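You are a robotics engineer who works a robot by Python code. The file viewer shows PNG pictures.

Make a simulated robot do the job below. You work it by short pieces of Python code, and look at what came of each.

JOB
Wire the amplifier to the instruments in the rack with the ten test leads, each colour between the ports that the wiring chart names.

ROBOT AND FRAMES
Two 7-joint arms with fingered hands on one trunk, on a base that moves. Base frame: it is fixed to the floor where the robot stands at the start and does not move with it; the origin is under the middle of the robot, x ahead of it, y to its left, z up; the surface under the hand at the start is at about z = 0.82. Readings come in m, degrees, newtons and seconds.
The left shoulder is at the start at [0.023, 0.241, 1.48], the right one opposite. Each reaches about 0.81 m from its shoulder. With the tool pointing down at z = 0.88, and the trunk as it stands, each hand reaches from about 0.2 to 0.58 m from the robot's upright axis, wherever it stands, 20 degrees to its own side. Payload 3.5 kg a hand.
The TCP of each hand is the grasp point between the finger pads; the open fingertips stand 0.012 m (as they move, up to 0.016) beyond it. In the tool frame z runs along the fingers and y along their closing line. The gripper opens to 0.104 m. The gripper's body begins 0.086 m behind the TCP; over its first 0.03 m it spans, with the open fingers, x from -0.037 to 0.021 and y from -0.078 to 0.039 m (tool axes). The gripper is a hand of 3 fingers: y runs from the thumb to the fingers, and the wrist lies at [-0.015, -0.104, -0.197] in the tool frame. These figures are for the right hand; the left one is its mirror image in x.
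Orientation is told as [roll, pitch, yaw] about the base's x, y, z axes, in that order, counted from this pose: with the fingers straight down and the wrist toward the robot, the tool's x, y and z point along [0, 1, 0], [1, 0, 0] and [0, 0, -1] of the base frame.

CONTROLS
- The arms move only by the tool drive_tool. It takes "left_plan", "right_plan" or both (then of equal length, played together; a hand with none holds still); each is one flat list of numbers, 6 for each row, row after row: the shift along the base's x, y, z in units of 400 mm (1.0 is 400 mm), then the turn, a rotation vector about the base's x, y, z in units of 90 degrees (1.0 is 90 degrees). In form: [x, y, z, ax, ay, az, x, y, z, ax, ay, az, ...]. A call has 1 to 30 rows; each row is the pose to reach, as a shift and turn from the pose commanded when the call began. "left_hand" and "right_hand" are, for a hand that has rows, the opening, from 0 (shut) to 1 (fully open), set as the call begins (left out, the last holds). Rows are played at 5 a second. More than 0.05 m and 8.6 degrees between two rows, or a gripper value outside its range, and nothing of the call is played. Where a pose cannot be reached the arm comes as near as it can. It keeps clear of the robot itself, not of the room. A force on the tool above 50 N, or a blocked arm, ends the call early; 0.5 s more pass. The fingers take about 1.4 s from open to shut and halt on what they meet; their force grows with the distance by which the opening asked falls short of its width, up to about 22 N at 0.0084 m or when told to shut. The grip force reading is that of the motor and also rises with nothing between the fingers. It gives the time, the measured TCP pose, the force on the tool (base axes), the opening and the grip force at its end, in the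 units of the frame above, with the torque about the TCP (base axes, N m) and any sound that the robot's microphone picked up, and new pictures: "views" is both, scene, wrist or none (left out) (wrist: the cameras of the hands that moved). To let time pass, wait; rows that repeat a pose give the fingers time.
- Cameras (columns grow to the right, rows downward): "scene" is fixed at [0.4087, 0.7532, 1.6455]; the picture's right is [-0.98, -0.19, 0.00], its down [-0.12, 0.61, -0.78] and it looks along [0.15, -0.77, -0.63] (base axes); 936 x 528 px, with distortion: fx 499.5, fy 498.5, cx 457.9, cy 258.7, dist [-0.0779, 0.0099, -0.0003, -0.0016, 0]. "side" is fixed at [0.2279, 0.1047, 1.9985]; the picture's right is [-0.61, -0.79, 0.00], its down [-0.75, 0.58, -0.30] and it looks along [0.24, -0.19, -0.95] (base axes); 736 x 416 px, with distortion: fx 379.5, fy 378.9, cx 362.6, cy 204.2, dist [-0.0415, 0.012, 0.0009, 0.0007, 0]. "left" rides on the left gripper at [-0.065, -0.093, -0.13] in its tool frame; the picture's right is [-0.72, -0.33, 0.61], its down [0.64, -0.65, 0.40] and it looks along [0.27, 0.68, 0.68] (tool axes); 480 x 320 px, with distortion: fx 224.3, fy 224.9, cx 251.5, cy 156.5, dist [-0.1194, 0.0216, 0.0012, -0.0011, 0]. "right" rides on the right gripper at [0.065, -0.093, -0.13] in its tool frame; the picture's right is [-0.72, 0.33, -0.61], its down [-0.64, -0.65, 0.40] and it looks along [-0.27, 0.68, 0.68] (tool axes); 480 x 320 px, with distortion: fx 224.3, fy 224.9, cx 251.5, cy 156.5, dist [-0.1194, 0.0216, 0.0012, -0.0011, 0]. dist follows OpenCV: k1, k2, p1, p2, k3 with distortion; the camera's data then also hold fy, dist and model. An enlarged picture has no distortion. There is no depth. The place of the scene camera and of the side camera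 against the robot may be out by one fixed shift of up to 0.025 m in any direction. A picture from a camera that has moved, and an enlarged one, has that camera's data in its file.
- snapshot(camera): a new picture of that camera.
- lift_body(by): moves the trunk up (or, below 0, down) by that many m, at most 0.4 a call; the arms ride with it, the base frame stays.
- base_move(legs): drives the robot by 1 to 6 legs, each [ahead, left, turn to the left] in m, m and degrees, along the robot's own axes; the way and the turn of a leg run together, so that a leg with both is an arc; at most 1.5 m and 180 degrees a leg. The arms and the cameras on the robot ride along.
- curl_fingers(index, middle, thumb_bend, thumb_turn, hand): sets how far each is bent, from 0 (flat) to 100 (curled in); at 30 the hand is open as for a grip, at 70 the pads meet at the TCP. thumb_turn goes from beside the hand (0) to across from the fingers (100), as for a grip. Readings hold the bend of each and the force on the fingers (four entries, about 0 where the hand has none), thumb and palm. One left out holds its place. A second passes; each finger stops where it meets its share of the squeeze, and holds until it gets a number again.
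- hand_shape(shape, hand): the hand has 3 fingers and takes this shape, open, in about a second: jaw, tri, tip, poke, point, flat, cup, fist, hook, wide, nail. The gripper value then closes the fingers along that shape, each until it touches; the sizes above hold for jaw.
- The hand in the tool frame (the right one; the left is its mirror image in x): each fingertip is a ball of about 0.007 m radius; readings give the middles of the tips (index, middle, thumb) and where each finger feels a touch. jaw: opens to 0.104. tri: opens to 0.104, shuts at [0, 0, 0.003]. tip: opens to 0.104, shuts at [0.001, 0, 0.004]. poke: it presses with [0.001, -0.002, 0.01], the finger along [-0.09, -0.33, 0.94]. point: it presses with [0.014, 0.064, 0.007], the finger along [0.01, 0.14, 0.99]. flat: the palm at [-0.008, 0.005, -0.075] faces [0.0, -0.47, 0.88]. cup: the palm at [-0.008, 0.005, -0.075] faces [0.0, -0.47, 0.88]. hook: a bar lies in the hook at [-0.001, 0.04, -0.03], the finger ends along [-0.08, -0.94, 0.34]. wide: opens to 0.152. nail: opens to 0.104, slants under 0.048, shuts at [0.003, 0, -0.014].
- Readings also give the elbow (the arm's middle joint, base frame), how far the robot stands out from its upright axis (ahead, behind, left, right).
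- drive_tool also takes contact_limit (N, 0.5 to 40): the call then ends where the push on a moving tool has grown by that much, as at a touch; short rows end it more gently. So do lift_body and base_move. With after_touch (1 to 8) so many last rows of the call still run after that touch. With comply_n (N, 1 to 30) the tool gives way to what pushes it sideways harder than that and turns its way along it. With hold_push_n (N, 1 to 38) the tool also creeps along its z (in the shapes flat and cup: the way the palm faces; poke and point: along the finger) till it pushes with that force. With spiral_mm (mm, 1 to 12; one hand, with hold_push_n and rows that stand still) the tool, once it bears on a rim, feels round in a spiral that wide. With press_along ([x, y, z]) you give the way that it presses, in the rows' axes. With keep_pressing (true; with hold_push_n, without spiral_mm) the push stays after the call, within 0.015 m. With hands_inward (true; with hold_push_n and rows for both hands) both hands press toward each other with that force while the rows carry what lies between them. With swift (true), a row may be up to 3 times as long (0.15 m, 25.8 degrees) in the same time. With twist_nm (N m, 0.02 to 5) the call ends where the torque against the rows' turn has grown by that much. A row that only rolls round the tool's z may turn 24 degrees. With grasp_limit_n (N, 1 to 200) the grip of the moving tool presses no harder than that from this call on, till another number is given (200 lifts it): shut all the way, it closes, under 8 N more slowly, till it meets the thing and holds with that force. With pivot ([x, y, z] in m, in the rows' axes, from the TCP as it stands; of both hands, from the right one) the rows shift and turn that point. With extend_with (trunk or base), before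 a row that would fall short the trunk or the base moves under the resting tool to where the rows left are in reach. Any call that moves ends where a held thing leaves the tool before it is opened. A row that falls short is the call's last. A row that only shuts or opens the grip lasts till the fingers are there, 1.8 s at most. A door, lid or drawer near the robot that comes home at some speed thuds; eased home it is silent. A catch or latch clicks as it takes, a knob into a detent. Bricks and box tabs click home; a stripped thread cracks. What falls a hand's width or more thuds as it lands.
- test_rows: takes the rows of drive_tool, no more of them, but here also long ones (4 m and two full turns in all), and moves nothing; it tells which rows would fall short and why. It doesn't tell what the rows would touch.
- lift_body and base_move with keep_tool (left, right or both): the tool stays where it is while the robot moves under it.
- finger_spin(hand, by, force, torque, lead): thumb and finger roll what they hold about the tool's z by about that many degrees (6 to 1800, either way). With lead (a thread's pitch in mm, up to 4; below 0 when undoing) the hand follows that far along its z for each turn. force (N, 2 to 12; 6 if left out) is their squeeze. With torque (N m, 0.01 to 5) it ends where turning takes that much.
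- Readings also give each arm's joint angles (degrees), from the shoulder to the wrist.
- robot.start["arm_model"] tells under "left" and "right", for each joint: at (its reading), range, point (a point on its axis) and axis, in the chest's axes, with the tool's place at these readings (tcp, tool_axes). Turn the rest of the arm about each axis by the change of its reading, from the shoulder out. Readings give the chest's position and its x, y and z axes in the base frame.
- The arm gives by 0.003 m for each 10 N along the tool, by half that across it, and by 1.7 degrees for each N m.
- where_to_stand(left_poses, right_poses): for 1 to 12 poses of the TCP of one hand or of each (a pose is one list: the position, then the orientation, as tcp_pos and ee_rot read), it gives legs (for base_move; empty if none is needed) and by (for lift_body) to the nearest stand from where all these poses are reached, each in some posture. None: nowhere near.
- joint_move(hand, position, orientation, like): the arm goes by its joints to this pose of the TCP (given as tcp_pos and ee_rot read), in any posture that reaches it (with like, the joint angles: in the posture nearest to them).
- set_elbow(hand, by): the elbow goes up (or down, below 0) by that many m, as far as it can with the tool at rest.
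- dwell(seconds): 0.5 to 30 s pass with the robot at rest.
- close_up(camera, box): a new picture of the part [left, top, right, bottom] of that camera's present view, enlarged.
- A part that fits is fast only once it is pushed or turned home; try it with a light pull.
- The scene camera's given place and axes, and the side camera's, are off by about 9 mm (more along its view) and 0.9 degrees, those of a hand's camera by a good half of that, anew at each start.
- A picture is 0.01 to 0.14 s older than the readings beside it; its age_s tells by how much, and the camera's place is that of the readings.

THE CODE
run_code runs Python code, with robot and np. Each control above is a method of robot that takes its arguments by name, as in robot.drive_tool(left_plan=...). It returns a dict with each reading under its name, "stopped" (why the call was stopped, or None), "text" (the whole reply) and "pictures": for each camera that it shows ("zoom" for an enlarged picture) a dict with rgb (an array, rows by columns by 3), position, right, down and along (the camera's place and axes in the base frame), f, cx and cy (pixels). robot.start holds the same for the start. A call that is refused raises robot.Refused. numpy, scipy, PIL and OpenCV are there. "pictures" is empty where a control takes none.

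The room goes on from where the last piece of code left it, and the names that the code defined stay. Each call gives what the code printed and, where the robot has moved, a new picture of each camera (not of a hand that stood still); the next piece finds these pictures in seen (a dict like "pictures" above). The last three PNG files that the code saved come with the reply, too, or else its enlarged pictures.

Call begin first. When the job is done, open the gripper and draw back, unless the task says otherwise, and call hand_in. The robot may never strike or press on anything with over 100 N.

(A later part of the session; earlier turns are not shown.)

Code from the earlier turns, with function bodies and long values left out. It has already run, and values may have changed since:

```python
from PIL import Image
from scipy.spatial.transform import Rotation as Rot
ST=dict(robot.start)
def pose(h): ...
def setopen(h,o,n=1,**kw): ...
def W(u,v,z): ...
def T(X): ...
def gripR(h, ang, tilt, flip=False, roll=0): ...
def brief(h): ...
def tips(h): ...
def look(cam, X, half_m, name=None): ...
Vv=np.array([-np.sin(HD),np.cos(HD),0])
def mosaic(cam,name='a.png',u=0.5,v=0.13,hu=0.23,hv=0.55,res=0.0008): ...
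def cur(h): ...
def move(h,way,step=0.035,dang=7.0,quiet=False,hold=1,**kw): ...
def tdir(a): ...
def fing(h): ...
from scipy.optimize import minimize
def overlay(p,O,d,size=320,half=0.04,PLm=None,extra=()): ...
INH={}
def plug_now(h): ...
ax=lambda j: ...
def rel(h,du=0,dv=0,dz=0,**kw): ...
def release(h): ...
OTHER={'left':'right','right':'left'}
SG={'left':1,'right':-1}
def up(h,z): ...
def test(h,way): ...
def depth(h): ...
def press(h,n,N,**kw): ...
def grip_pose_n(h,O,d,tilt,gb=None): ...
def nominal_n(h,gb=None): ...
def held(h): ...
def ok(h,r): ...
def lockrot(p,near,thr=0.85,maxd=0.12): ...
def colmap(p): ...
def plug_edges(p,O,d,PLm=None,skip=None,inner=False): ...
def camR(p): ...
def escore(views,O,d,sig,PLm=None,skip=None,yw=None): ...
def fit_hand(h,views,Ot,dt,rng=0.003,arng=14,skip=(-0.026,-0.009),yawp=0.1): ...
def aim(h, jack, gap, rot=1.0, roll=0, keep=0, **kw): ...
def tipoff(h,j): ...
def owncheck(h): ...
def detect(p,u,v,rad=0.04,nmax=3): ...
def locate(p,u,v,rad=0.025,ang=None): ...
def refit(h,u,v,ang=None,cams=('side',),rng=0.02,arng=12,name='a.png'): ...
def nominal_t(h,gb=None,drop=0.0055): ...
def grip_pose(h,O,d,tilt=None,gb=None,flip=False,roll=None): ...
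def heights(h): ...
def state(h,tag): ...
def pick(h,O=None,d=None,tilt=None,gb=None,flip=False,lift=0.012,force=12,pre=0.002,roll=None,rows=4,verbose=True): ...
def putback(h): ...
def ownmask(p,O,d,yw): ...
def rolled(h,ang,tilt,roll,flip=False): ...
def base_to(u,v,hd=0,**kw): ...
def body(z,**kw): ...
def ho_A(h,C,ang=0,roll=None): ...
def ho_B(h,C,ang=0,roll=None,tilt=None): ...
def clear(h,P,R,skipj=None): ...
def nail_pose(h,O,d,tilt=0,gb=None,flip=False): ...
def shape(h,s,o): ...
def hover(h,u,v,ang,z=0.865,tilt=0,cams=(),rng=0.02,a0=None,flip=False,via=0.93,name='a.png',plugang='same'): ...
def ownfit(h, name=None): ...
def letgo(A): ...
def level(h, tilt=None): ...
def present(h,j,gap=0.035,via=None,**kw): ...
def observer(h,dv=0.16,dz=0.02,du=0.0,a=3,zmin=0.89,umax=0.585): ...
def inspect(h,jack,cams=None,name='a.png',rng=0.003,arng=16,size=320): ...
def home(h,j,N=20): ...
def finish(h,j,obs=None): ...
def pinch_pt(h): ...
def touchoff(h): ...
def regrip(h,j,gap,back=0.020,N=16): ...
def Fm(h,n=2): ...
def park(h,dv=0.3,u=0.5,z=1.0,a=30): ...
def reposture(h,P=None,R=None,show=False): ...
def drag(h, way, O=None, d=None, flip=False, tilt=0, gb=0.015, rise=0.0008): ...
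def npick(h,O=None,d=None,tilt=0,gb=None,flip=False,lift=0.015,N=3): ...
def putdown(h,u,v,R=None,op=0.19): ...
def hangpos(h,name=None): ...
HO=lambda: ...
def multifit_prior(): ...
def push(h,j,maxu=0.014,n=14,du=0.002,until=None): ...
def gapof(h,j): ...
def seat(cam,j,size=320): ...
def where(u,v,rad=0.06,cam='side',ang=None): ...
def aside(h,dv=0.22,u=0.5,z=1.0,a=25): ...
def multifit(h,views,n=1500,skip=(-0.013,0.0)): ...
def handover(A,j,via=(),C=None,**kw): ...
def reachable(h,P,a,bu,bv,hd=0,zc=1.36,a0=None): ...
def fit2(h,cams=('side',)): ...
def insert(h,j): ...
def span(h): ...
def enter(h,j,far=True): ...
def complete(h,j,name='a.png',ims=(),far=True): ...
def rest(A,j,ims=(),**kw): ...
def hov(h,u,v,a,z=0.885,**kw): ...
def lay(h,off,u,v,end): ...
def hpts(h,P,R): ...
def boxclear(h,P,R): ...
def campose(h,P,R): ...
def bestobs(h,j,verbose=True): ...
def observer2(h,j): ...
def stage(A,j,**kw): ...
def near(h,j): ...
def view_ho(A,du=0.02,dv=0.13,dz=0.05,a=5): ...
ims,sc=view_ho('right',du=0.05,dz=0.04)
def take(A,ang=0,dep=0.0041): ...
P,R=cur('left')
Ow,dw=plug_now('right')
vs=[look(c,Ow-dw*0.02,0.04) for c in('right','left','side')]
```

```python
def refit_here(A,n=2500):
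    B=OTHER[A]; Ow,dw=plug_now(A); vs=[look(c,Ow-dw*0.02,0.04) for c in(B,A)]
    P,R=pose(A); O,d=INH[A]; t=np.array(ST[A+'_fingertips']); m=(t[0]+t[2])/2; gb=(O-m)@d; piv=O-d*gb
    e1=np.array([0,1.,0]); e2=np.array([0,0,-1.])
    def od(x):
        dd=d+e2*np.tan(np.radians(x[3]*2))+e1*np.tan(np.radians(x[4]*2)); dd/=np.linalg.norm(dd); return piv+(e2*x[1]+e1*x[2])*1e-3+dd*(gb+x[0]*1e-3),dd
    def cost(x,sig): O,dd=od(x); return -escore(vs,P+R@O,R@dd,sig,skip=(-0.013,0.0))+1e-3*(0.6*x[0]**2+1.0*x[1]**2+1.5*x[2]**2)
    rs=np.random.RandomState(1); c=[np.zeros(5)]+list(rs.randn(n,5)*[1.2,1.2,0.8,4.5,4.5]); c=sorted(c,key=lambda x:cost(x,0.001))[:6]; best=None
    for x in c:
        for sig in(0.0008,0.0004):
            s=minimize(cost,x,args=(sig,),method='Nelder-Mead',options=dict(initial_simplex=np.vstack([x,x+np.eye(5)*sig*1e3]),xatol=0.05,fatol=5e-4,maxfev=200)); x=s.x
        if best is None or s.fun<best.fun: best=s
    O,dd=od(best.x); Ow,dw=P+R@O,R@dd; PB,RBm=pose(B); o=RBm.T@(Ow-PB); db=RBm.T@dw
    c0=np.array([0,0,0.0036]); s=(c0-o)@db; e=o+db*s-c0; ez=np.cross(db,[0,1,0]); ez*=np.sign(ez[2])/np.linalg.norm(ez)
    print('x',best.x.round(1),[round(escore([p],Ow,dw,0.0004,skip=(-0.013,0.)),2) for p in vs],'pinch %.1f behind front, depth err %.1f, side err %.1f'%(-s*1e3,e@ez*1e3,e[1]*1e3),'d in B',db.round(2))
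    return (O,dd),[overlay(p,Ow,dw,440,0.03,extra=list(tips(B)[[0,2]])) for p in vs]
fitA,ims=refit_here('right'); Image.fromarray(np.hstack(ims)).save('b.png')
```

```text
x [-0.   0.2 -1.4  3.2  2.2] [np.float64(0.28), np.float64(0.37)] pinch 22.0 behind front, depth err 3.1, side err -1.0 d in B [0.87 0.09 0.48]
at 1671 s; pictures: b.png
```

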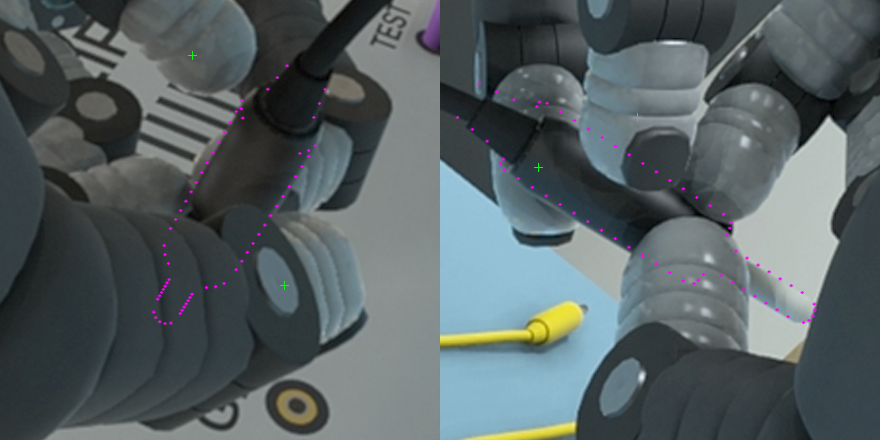

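```python
def center_B(A,fit,g=0.0215,dep=0.0036):
    B=OTHER[A]; INH[A]=fit; Ow,dw=plug_now(A)
    PB,RBm=ho_B(B,Ow-dw*g,0); M=Rot.from_rotvec(np.cross(tdir(0),dw)).as_matrix(); RBm=M@RBm; PB=Ow-dw*g-RBm@np.array([0,0,dep])
    P,R=pose(B); Pc,Rc=cur(B); move(B,[(Pc+PB-P,RBm@R.T@Rc)],step=0.002,dang=3,hold=3,contact_limit=3,quiet=True)
center_B('right',fitA)
fitA,ims=refit_here('right'); Image.fromarray(np.hstack(ims)).save('b.png')
```

```text
x [ 0.3 -0.6  0.7 -0.6 -1.2] [np.float64(0.33), np.float64(0.34)] pinch 19.6 behind front, depth err -1.7, side err 0.8 d in B [0.79 0.   0.61]
at 1672 s; pictures: scene, left, side, b.png
```

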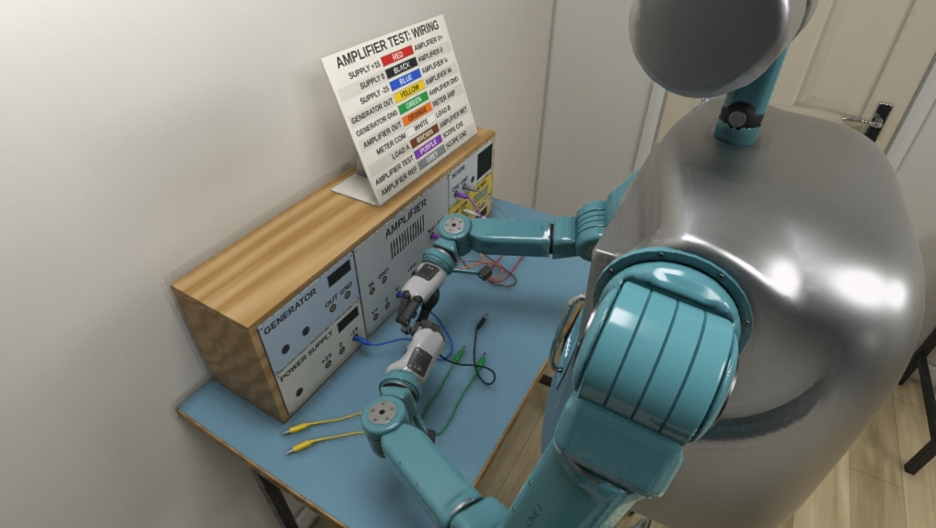

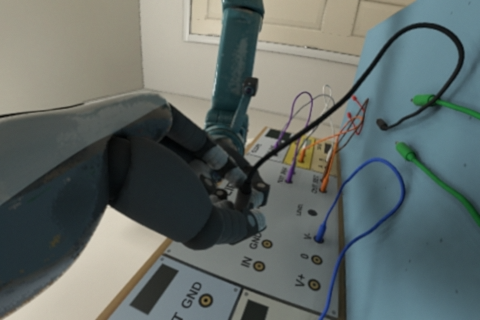

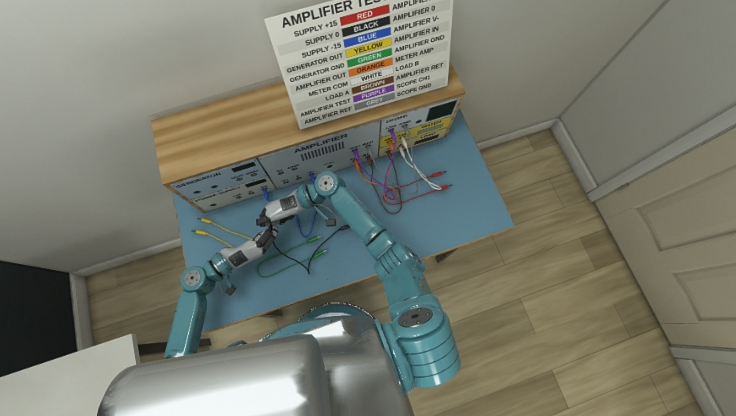

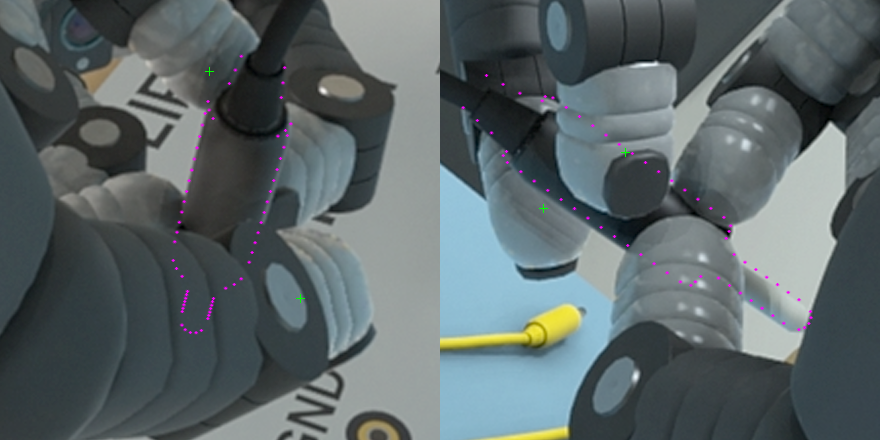

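```python
B='left'; A='right'; INH[A]=fitA; Ow,dw=plug_now(A); P,R=pose(B); ez=np.cross(dw,R[:,1]); ez*=np.sign(ez@R[:,2])
move(B,[(cur(B)[0]-ez*0.0011-dw*0.0015,None)],quiet=True,hold=3,step=0.002)
ST.pop(B+'_touch',None); setopen(B,0.0,n=7,grasp_limit_n=4); fing(B); fing(A); print(brief(B))
Ow,dw=plug_now('right'); vs=[look(c,Ow-dw*0.02,0.04) for c in('left','right')]
Image.fromarray(np.hstack([overlay(p,Ow,dw,440,0.03,extra=list(tips('left')[[0,2]])) for p in vs])).save('b.png')
```

```text
open 0.0074 ff 4.0 [3.9, 0.0, 0.1, 0.1, 3.6, 0.1] tips [[-0.0006, 0.0092, 0.0043], [0.0089, -0.0042, -0.0537], [0.0006, -0.0113, 0.003]] touch [[-0.0008, 0.0046, 0.0033], None, [-0.0007, -0.0048, 0.0028]]
  open 0.0023 ff 22.5 [18.9, 0.0, 0.0, 0.1, 18.9, 0.1] tips [[0.0044, 0.0062, -0.0148], [-0.0093, -0.0028, -0.0591], [0.004, -0.0106, -0.0155]] touch [[0.0031, 0.0022, -0.0137], None, [0.0029, -0.0065, -0.0107]]
left uvz [0.4927 0.3436 0.9556] F [ 0.5 -0.2 -0.5] open 0.0074 ff 4.0 q [   5   14  -25   85  108  -47 -134]
at 1676 s; pictures: scene, left, side, b.png
```

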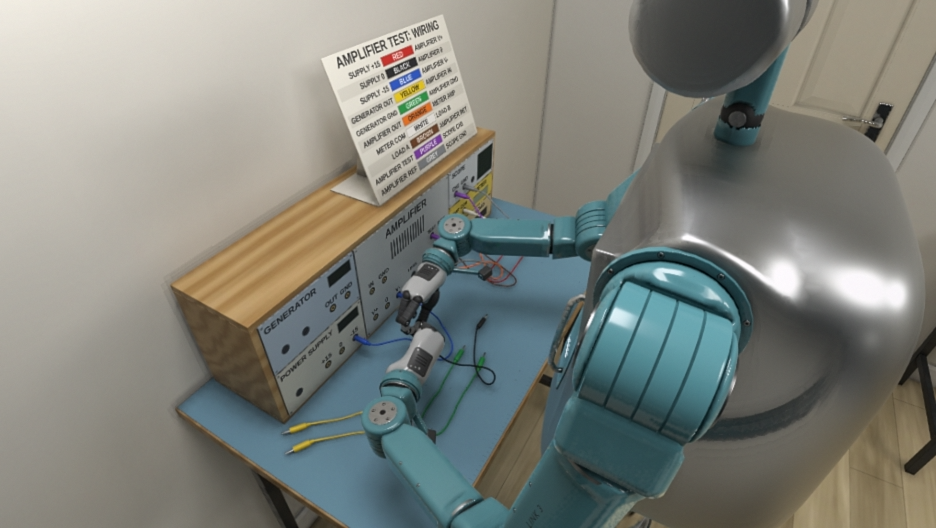

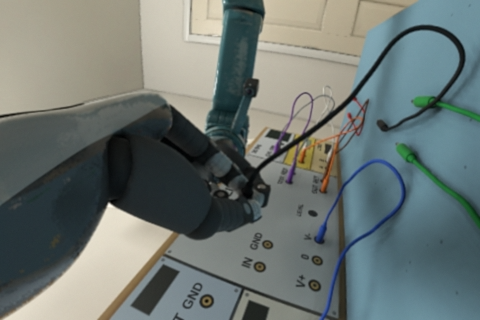

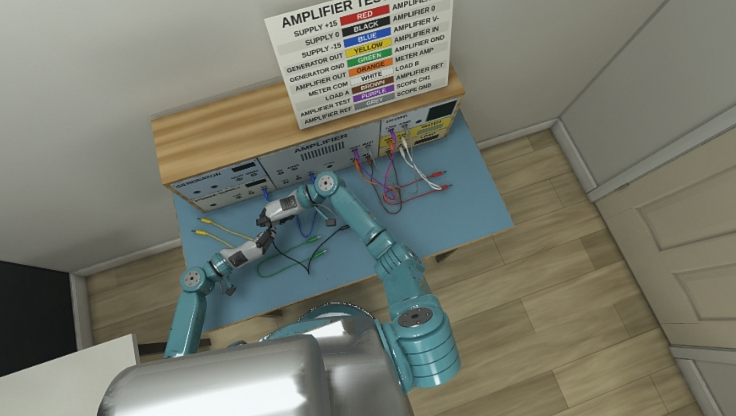

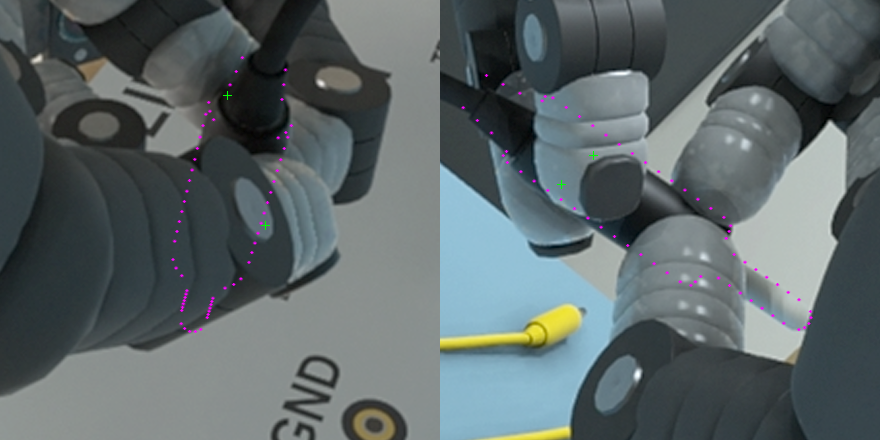

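```python
ST.pop(B+'_touch',None); setopen(B,0.0,n=4,grasp_limit_n=17); fing(B)
ST.pop(B+'_touch',None); setopen(B,0.0,n=4); fing(B); tt=ST.get(B+'_touch')
def finishB(A,j,ims=(),**kw):
    B=OTHER[A]; im2,sc=stage(A,j,**kw); ims=[i[40:280,40:280] for i in list(ims)+im2]; Image.fromarray(np.hstack(ims)).save('a.png'); print('touch',ST.get(B+'_touch'))
    if max(sc)<0.33 or min(sc)<0.22: print('check the fit'); return None
    im3,sc=near(B,j); Image.fromarray(np.hstack(im3)).save('b.png')
    if max(sc)<0.28 or min(sc)<0.18: print('check the near fit'); return None
    return complete(B,j,'b.png',ims=im3,far=False)
if held(B) and span(B)>0.008 and (tt[0][2]+tt[2][2])/2>0.0024:
    Ow,dw=plug_now(A); P,R=pose(B); INH[B]=(R.T@(Ow-P),R.T@dw)
    print(finishB(A,'S0'))
```

```text
open 0.0051 ff 17.1 [14.5, 0.1, 0.0, 0.0, 15.2, 0.1] tips [[-0.0031, 0.0092, 0.004], [0.0087, -0.002, -0.0582], [-0.0014, -0.0091, 0.0036]] touch [[-0.0015, 0.006, 0.0046], None, [-0.0007, -0.0044, 0.0027]]
  open 0.005 ff 17.2 [14.4, 0.0, 0.0, 0.0, 15.4, 0.1] tips [[-0.0031, 0.0092, 0.004], [0.0087, -0.002, -0.0582], [-0.0014, -0.0091, 0.0036]] touch [[-0.003, 0.0057, 0.0039], None, [-0.0014, -0.0051, 0.003]]
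tilt 38 clear at home (8, 'idxtip', '-15')
observer (0.16, 0.58, 0.02, 14, 7) 1.29
fit [np.float64(0.39), np.float64(0.41)] dx [ 1.7  1.7  0.2 -1.1 -1.7 -0.1] yaw/pitch [2.  3.6] tip-port [-32.    1.4   1. ]
touch [[-0.0009, 0.0061, 0.0044], None, [-0.0014, -0.0052, 0.0034]]
fit [np.float64(0.38), np.float64(0.37)] dx [-0.3  0.4 -0.4  0.3  0.1  0. ] yaw/pitch [-0.6 -0.3] tip-port [-9.2 -1.   0.2]
before port [-2.9 -0.6 -0.2]
entered [ 6.5 -1.5 -0.1] F [-0.5 -0.1 -0.8]
  push (u/F/Fz) -30/2/-0 -27/4/0 -26/8/0 until span 0.0091 touch -0.1
heard snap
  push (u/F/Fz) -25/10/2 -24/11/0 -20/8/-0 snap span 0.0097 touch 0.2
gap S0 left 0.5 mm score 0.38
True
at 1707 s; pictures: scene, right, left, side, a.png, b.png
```

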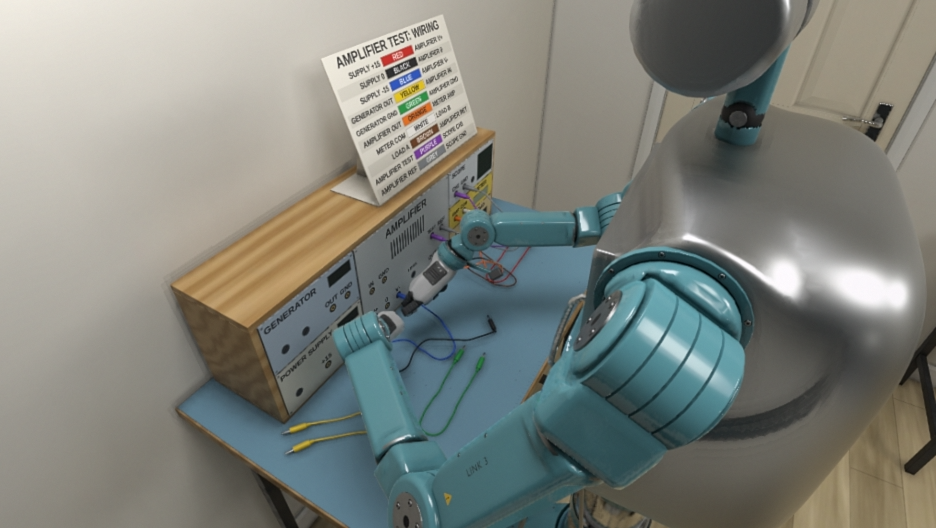

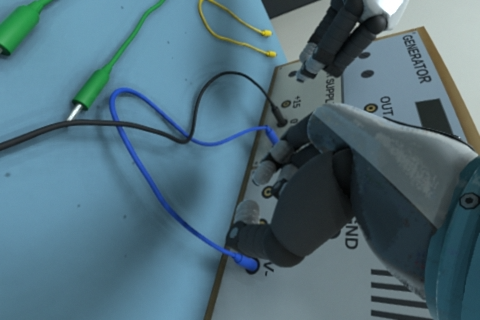

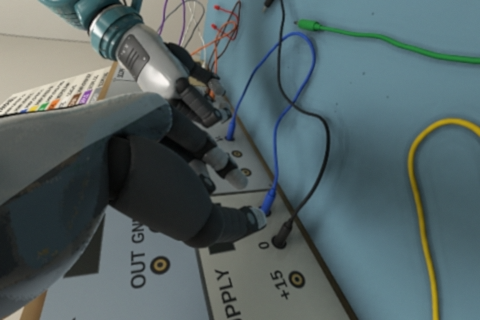

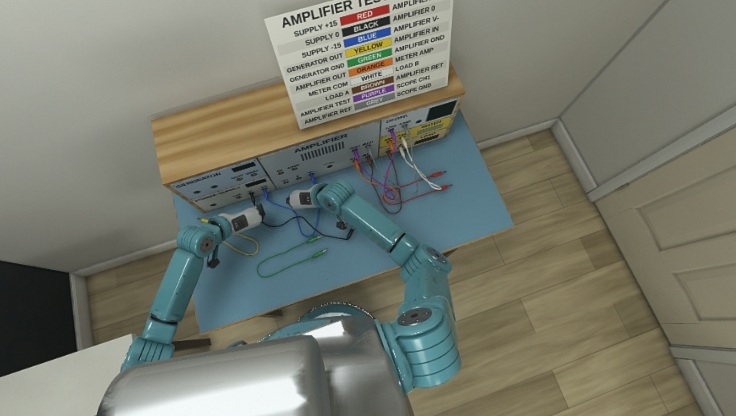

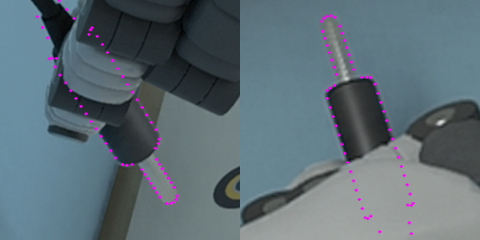

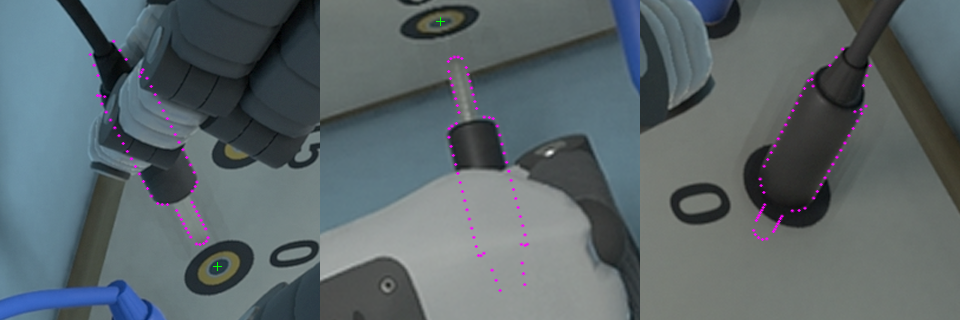

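```python
up('right',0.96); move('right',[(W(0.47,0.10,1.05),gripR('right',-30,10))],quiet=True); reposture('right')
aside('left',0.2,0.48,1.02,25); reposture('left')
u,v,a,s=where(0.455,0.125,0.04,'side',-45)
for bv in (0.0,0.08,0.16): print(bv,reachable('left',W(u,v,0.815),a,0.082,bv,a0=0))
print(clear('left',W(u,v,0.815),gripR('left',a,0)), boxclear('left',W(u,v,0.815),gripR('left',a,0)))
im=mosaic('side',v=.12,hv=.52,u=.49,hu=.21)
```

```text
reposture [  9.  44.  -8. 126.  59. -78. -29.] worst (147, 'midPIP', 'rack')
right uvz [0.4722 0.0996 1.0498] F [0.5 0.6 0.1] open 0.0181 ff 0.0 q [  9  45 -10 126  59 -77 -28] None
reposture [ 14.  38. -18. 120.  55. -77. -34.] worst (138, 'midPIP', 'rack')
left uvz [0.4797 0.5419 1.0204] F [-0.3 -0.3 -0.1] open 0.0217 ff 0.1 q [ 14  38 -18 119  56 -77 -34] None
seen at [0.445 0.131] ang -44 score 0.59
0.0 (0.0, [39, 19, -63, 54, 84, -78, -113], [0.31, 0.31, 1.14])
0.08 (0.0, [40, 7, -65, 47, 81, -76, -109], [0.32, 0.33, 1.14])
0.16 (0.0, [44, -10, -60, 25, 75, -73, -113], [0.33, 0.32, 1.16])
(43, 'thumbbase', 'table') 0.02575380986401744
at 1714 s; pictures: scene, right, left, side, a.png
```

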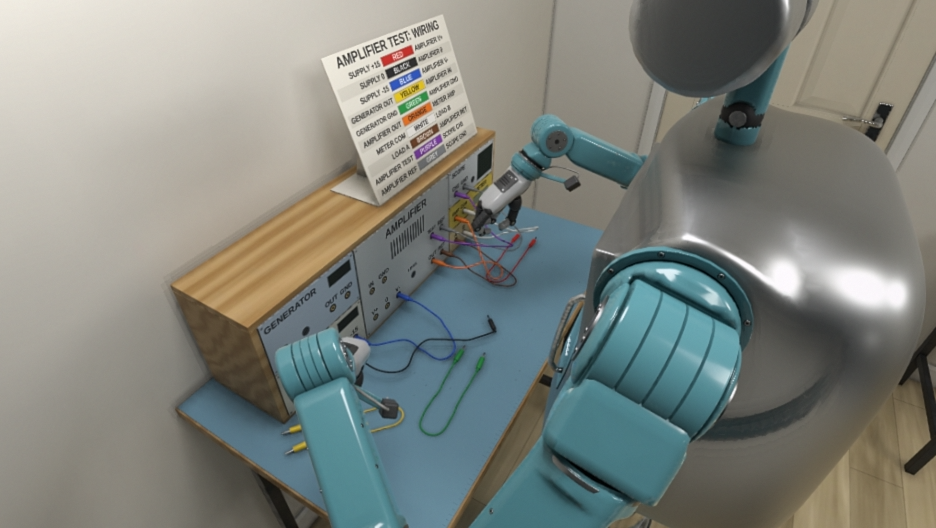

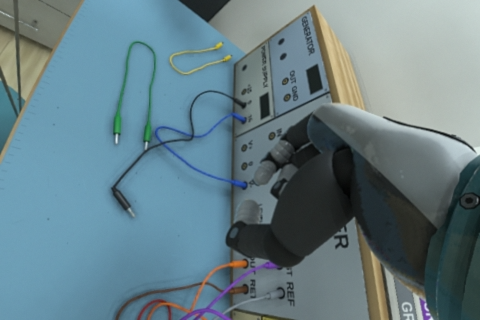

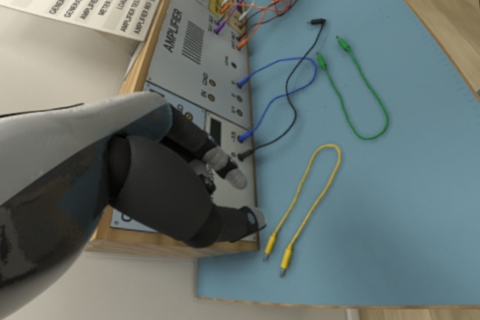

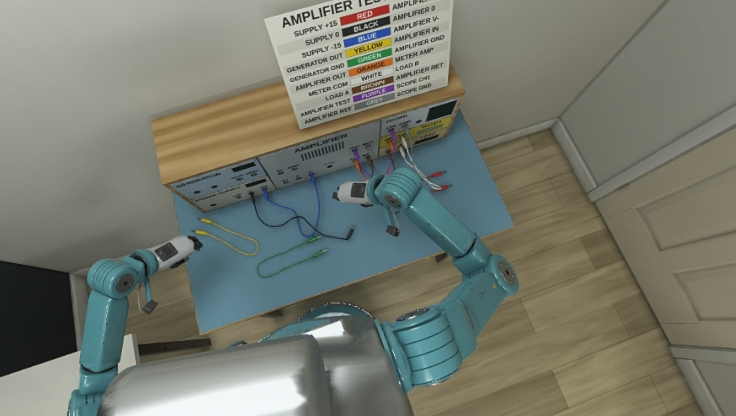

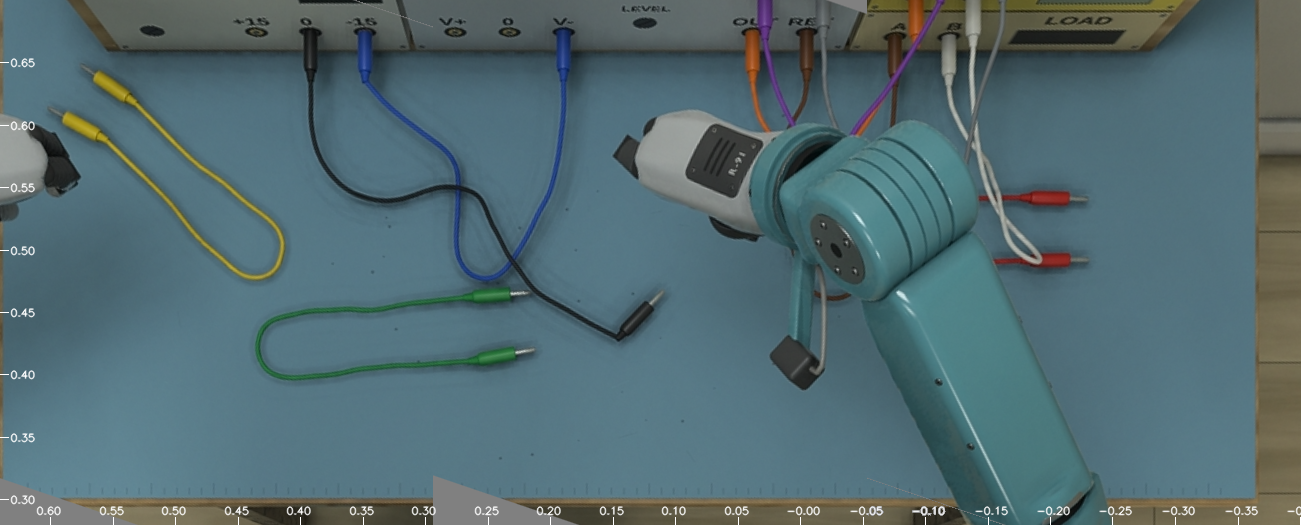

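```python
base_to(0.082,0.07,0)
shape('left','nail',0.17)
s=hov('left',u,v,a,a0=25)
```

```text
base [0.082 0.067 0.635] None
left uvz [0.4476 0.1259 0.8834] F [ 0.3 -1.1  0.2] open 0.0178 ff 0.0 q [ 38  12 -50  68  71 -90 -98] err [-1.  -1.4 -1.6] 0.3
plug front [0.4547 0.1235 0.824 ] centre [0.444 0.134] ang -44.4 score 0.61
at 1722 s; pictures: scene, right, left, side, a.png
```

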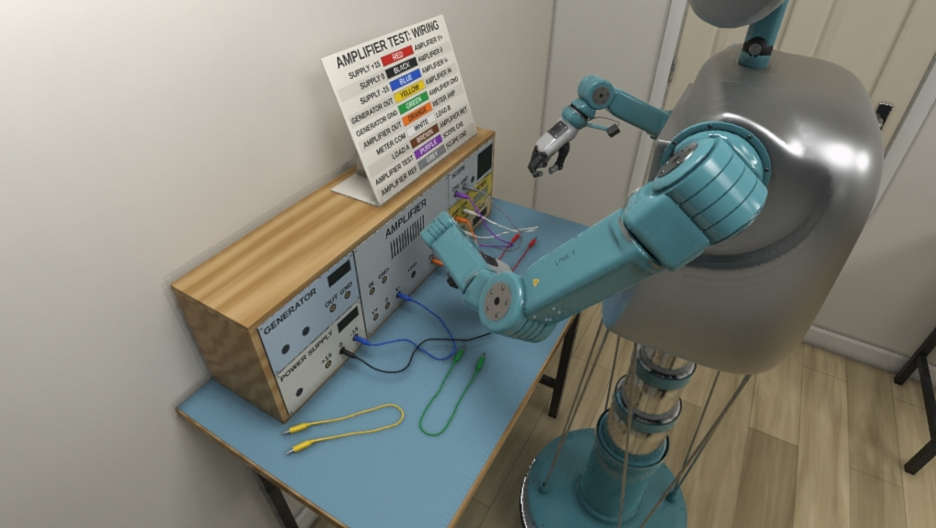

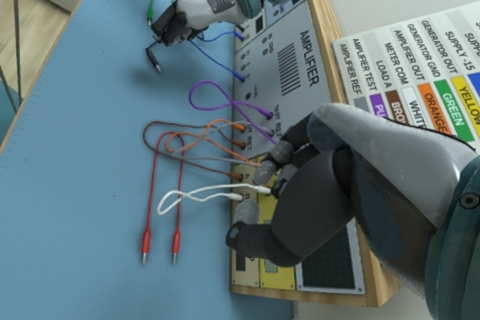

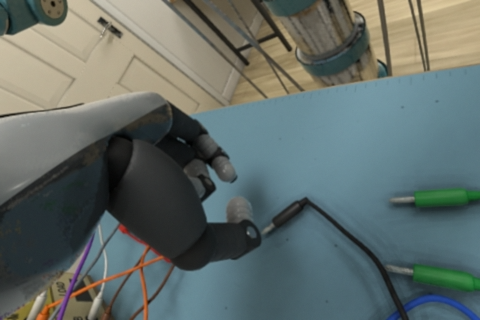

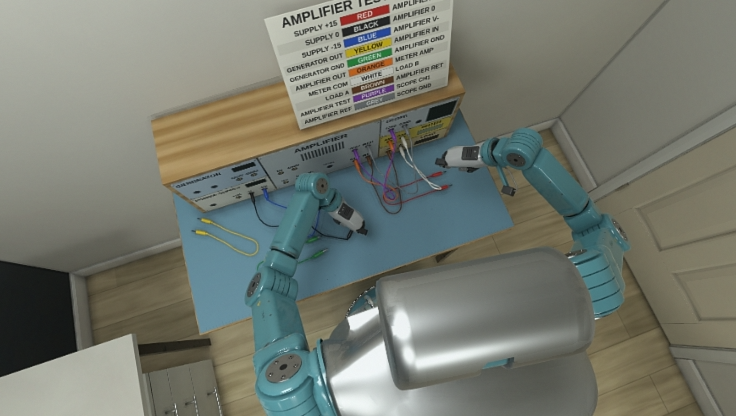

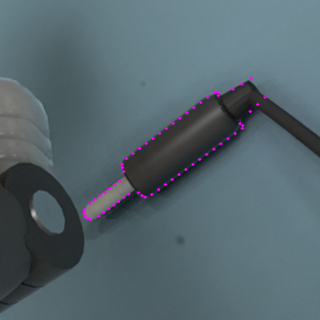

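```python
A='left'
if npick(A):
    ownfit(A,'b.png')
    ok(A,move(A,[(W(0.45,0.135,0.89),None),(W(0.49,0.14,0.95),gripR(A,0,0))],step=0.018,dang=5,quiet=True))
    base_to(0.082,0.24,0)
    ok(A,move(A,[ho_A(A,HO())],step=0.018,dang=5,hold=2))
    ims,sc=view_ho(A); Image.fromarray(np.hstack(ims)).save('c.png'); fing(A)
```

```text
picked z 0.8267 Fz -0.2 tips above table [20.1 23.1] depth 0.0 open 0.004 ff 21.7 18.4 21.5 touch [-0.0032, 0.0045, -0.0123] [-0.0025, -0.006, -0.0116]
own fit: pinch 5.3 mm behind front, height -2.4, pitch 7.0, score 0.50
base [0.083 0.24  0.235] None
left uvz [0.5106 0.2363 0.9504] F [ 0.4  0.4 -0.3] open 0.0033 ff 22.4 q [ 27   8 -25  67  89 -72 -88] err [-2.4  2.  -1.8] 0.1
held: pinch 10.9 behind front, height -3.2, side 1.4, pitch 10 yaw -6 [0.36, 0.42, 0.32]
  open 0.0033 ff 22.6 [18.4, 0.1, 0.1, 0.0, 20.0, 0.0] tips [[-0.004, 0.0081, -0.0129], [0.0083, -0.0018, -0.0591], [-0.0042, -0.0104, -0.0147]] touch [[-0.0017, 0.0032, -0.011], None, [-0.003, -0.0062, -0.012]]
at 1744 s; pictures: scene, right, left, side, b.png, c.png
```

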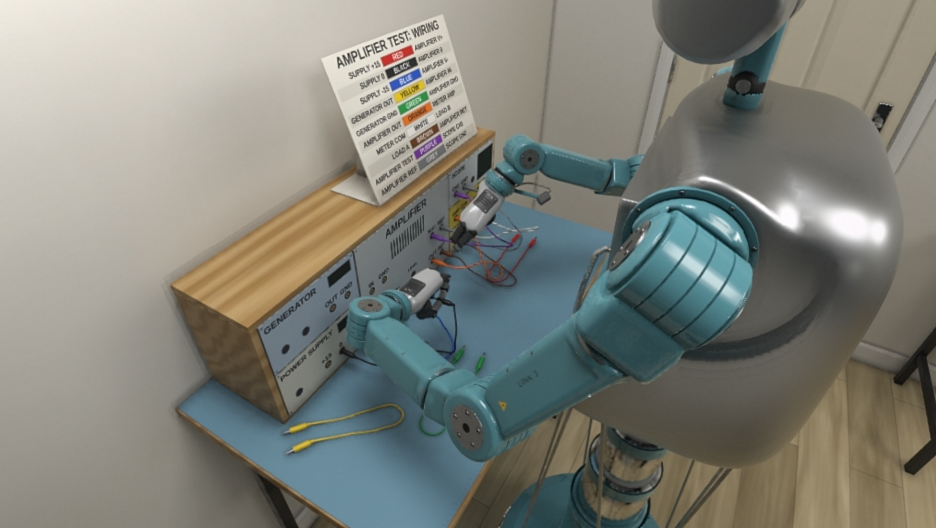

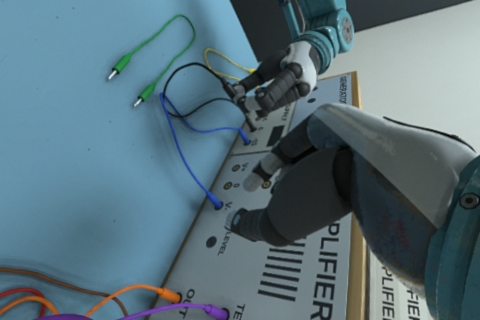

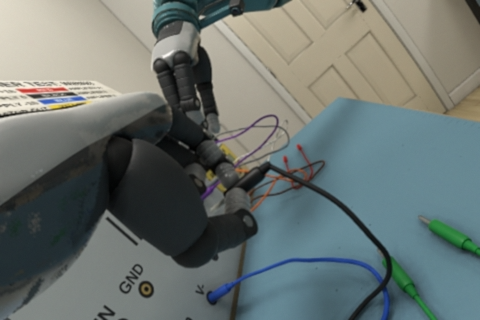

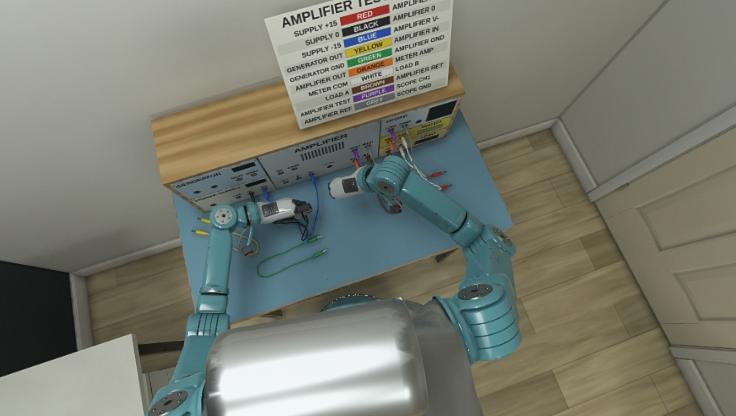

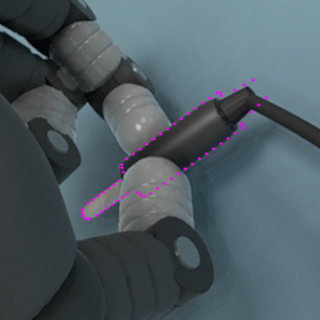

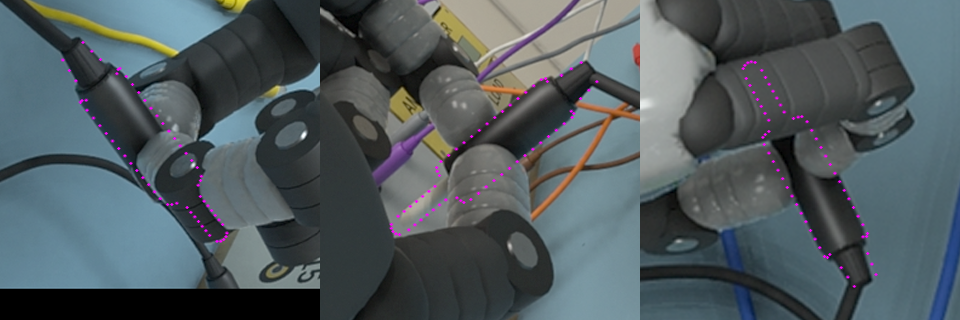

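```python
def approach(A,g=None,dep=0.0038,ang=0):
    B=OTHER[A]; Ow,dw=plug_now(A); t=np.array(ST[A+'_fingertips']); gb=(INH[A][0]-(t[0]+t[2])/2)@INH[A][1]
    if g is None: g=min(0.0235,max(0.0210,gb+0.0155))
    PB,RBm=ho_B(B,Ow-dw*g,ang); M=Rot.from_rotvec(np.cross(tdir(ang),dw)).as_matrix(); RBm=M@RBm; PB=Ow-dw*g-RBm@np.array([0,0,dep])
    out=Vv*SG[B]; way=[(PB-RBm[:,2]*0.06+out*0.04,RBm),(PB-RBm[:,2]*0.028,None)]; t=test(B,way+[(PB,None)])
    if not t.startswith('every row'): raise SystemExit(t)
    r=move(B,way,quiet=True,hold=2,step=0.025)
    e=PB-RBm[:,2]*0.028-pose(B)[0]
    if np.linalg.norm(e)>0.006: raise SystemExit('B short')
    r=move(B,[(PB+e*0.6,None)],step=0.004,contact_limit=2.5,hold=2,quiet=True)
    e=PB-pose(B)[0]; print('approach off',(T(e)*1e3).round(1),r['stopped'])
    return g
g=approach('left',0.0247)
fitA,ims=refit_here('left'); Image.fromarray(np.hstack(ims)).save('b.png')
```

```text
approach off [-0.3  1.1 -0. ] None
x [1.1 0.1 0.1 0.9 3.3] [np.float64(0.19), np.float64(0.37)] pinch 25.9 behind front, depth err 2.9, side err 0.9 d in B [-0.88 -0.    0.47]
at 1748 s; pictures: scene, right, side, b.png
```

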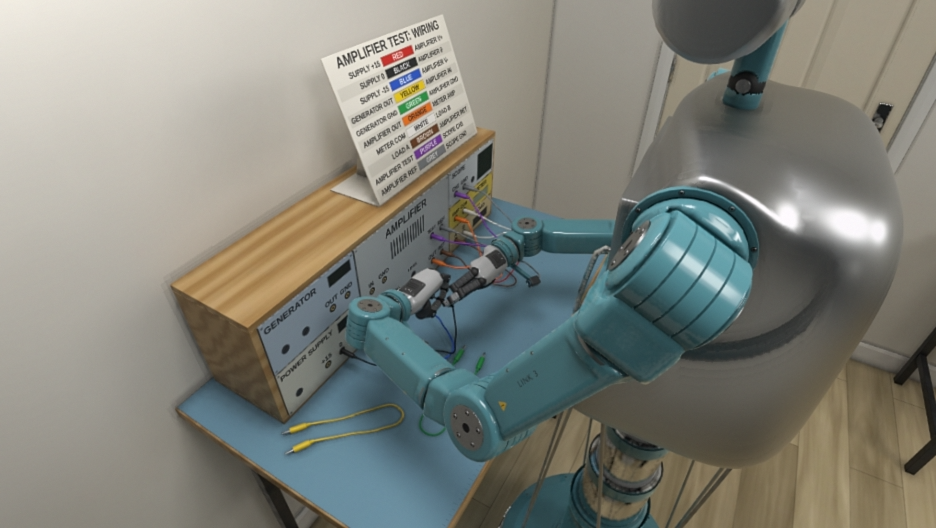

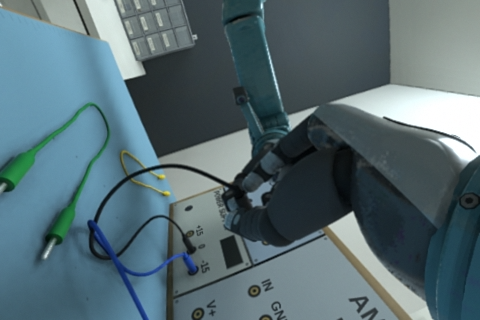

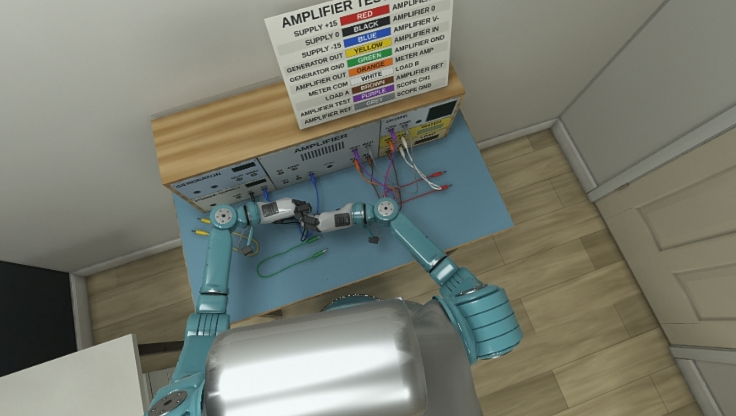

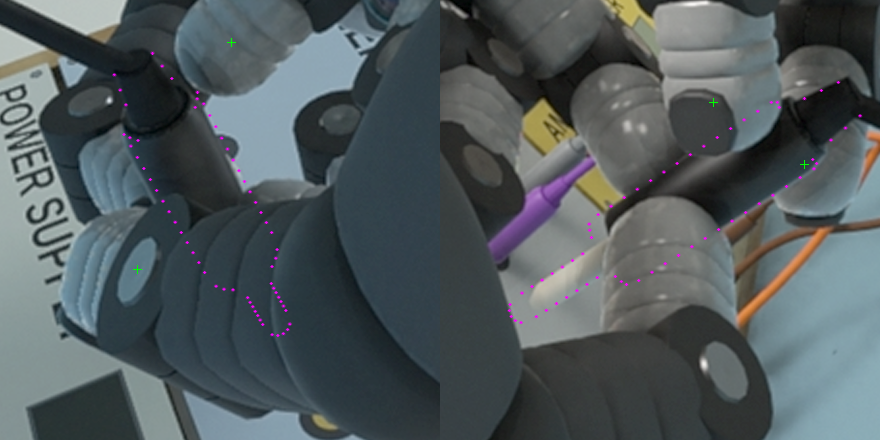

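```python
B='right'; A='left'
rel(B,0.0,0.0013,-0.0016,quiet=True,hold=3,step=0.002)
def soft(B):
    ST.pop(B+'_touch',None); setopen(B,0.0,n=7,grasp_limit_n=4); tt=ST.get(B+'_touch') or [None]*3
    print('B soft',ST[B+'_opening'],ST[B+'_finger forces'][0],ST[B+'_finger forces'][4],'touch',tt[0],tt[2],'A holds',held(OTHER[B]))
    return None if span(B)==0 else (tt[0][2]+tt[2][2])/2
def firm(A):
    B=OTHER[A]; ST.pop(B+'_touch',None); setopen(B,0.0,n=6,grasp_limit_n=17); tt=ST.get(B+'_touch') or [None]*3
    print('B firm',ST[B+'_opening'],ST[B+'_finger forces'][0],ST[B+'_finger forces'][4],'touch',tt[0],tt[2])
    good=held(B) and span(B)>0.008 and 0.0023<(tt[0][2]+tt[2][2])/2<0.0055
    Ow,dw=plug_now(A); P,R=pose(B); INH[B]=(R.T@(Ow-P),R.T@dw); return good
mz=soft(B)
if mz and span(B)>0.008 and 0.0027<mz<0.005 and firm(A): print(finishB(A,'A0'))
else:
    Ow,dw=plug_now(A); Image.fromarray(np.hstack([overlay(look(c,Ow-dw*0.02,0.04),Ow,dw,440,0.03,extra=list(tips(B)[[0,2]])) for c in(B,A,'side')])).save('b.png')
```

```text
B soft 0.0024 5.4 4.7 touch [0.0003, 0.0063, 0.0032] [-0.0001, -0.0044, 0.0039] A holds True
B firm 0.0023 15.8 17.3 touch [0.0032, 0.006, 0.0038] [-0.0002, -0.0043, 0.0037]
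tilt 35 clear at home (5, 'thumbIP', 'V-')
observer (0.16, 0.58, 0.02, 14, 16) 1.31
fit [np.float64(0.51), np.float64(0.44)] dx [-0.5 -0.6 -5.2  4.1  2.9  0. ] yaw/pitch [8.2 5.6] tip-port [-36.1   5.8   0.2]
touch [[0.0026, 0.0058, 0.0037], None, [-0.0008, -0.0034, 0.0027]]
fit [np.float64(0.49), np.float64(0.36)] dx [ 1.2  0.7  1.   0.3  0.1 -0.1] yaw/pitch [0.5 0.5] tip-port [-6.8  0.4  0.4]
before port [-3.1 -0.5 -0.6]
entered [6.6 0.5 0.5] F [-2.1 -0.1 -0.5]
  push (u/F/Fz) -32/3/-1 -30/5/0 until span 0.0098 touch 0.2
heard snap
  push (u/F/Fz) -28/7/0 -28/10/-0 -24/9/2 snap span 0.0096 touch 0.5
gap A0 right 3.3 mm score 0.30
True
at 1779 s; pictures: scene, right, left, side, a.png, b.png
```

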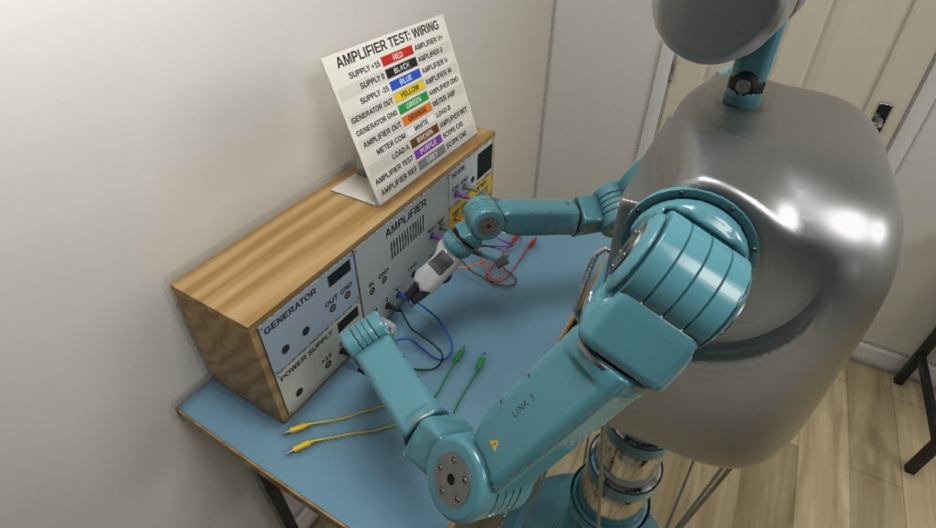

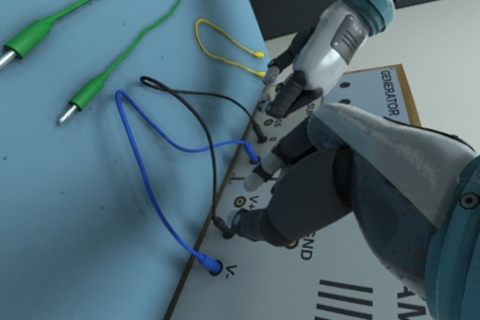

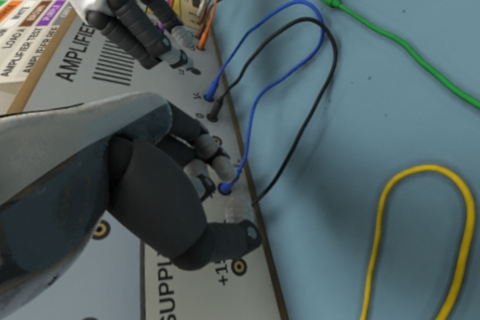

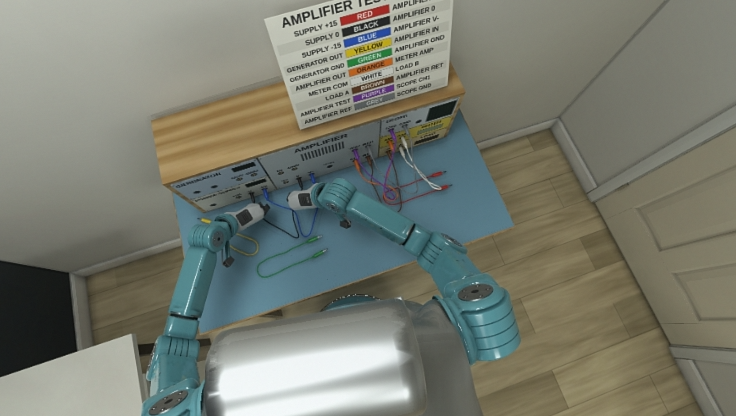

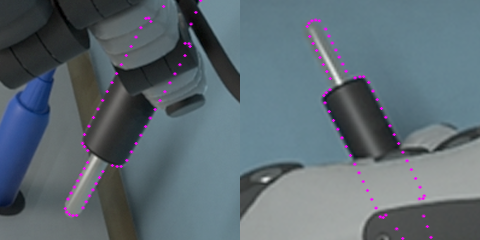

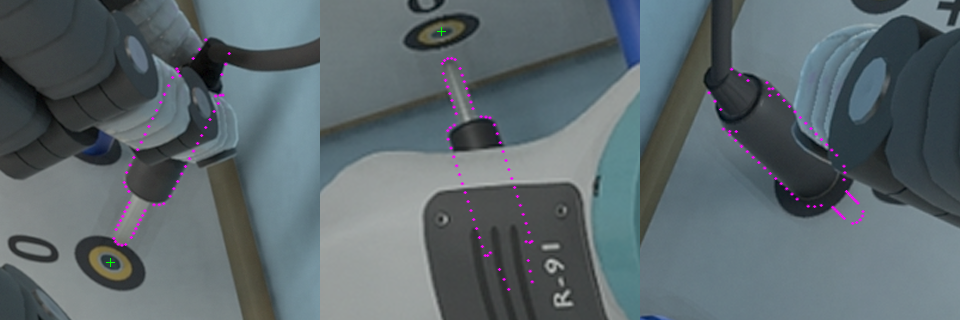

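```python
up('left',0.97); move('left',[(W(0.50,0.42,1.0),gripR('left',20,20)),(W(0.45,0.46,1.07),gripR('left',45,5))],quiet=True); reposture('left')
up('right',0.99); im0=seat('right','A0')
move('right',[(W(0.45,0.02,1.07),gripR('right',-45,5))],quiet=True); reposture('right')
COL='red'
base_to(0.07,-0.10,0)
shape('right','nail',0.17)
X=W(0.49,-0.16,0.9); look('left',X,0.12,'b.png')
s=hov('right',0.492,-0.201,-90,z=0.895)
```

```text
reposture [  9.  38.  -8. 134.  50. -88.  -9.] worst (159, 'midPIP', 'rack')
left uvz [0.4513 0.4618 1.0709] F [-0.3  0.2 -0.2] open 0.0186 ff 0.0 q [ 10  40 -10 134  50 -86  -8] None
gap A0 right -0.8 mm score 0.39
reposture [  8.  38.  -7. 135.  49. -87.  -8.] worst (159, 'midPIP', 'rack')
right uvz [0.4491 0.0191 1.0702] F [-0.5  0.8  0.3] open 0.0205 ff 0.0 q [  8  38  -7 135  49 -88  -8] None
base [ 0.074 -0.099  0.435] None
right uvz [ 0.4923 -0.2067  0.8962] F [-0.7 -0.2 -0.2] open 0.018 ff 0.0 q [  9  12 -36 103  -9 -72  40] err [ 0.3 -0.7  1.2] 0.2
plug front [ 0.4915 -0.2168  0.824 ] centre [ 0.491 -0.202] ang -88.7 score 0.65
at 1794 s; pictures: scene, right, left, side, b.png, a.png
```

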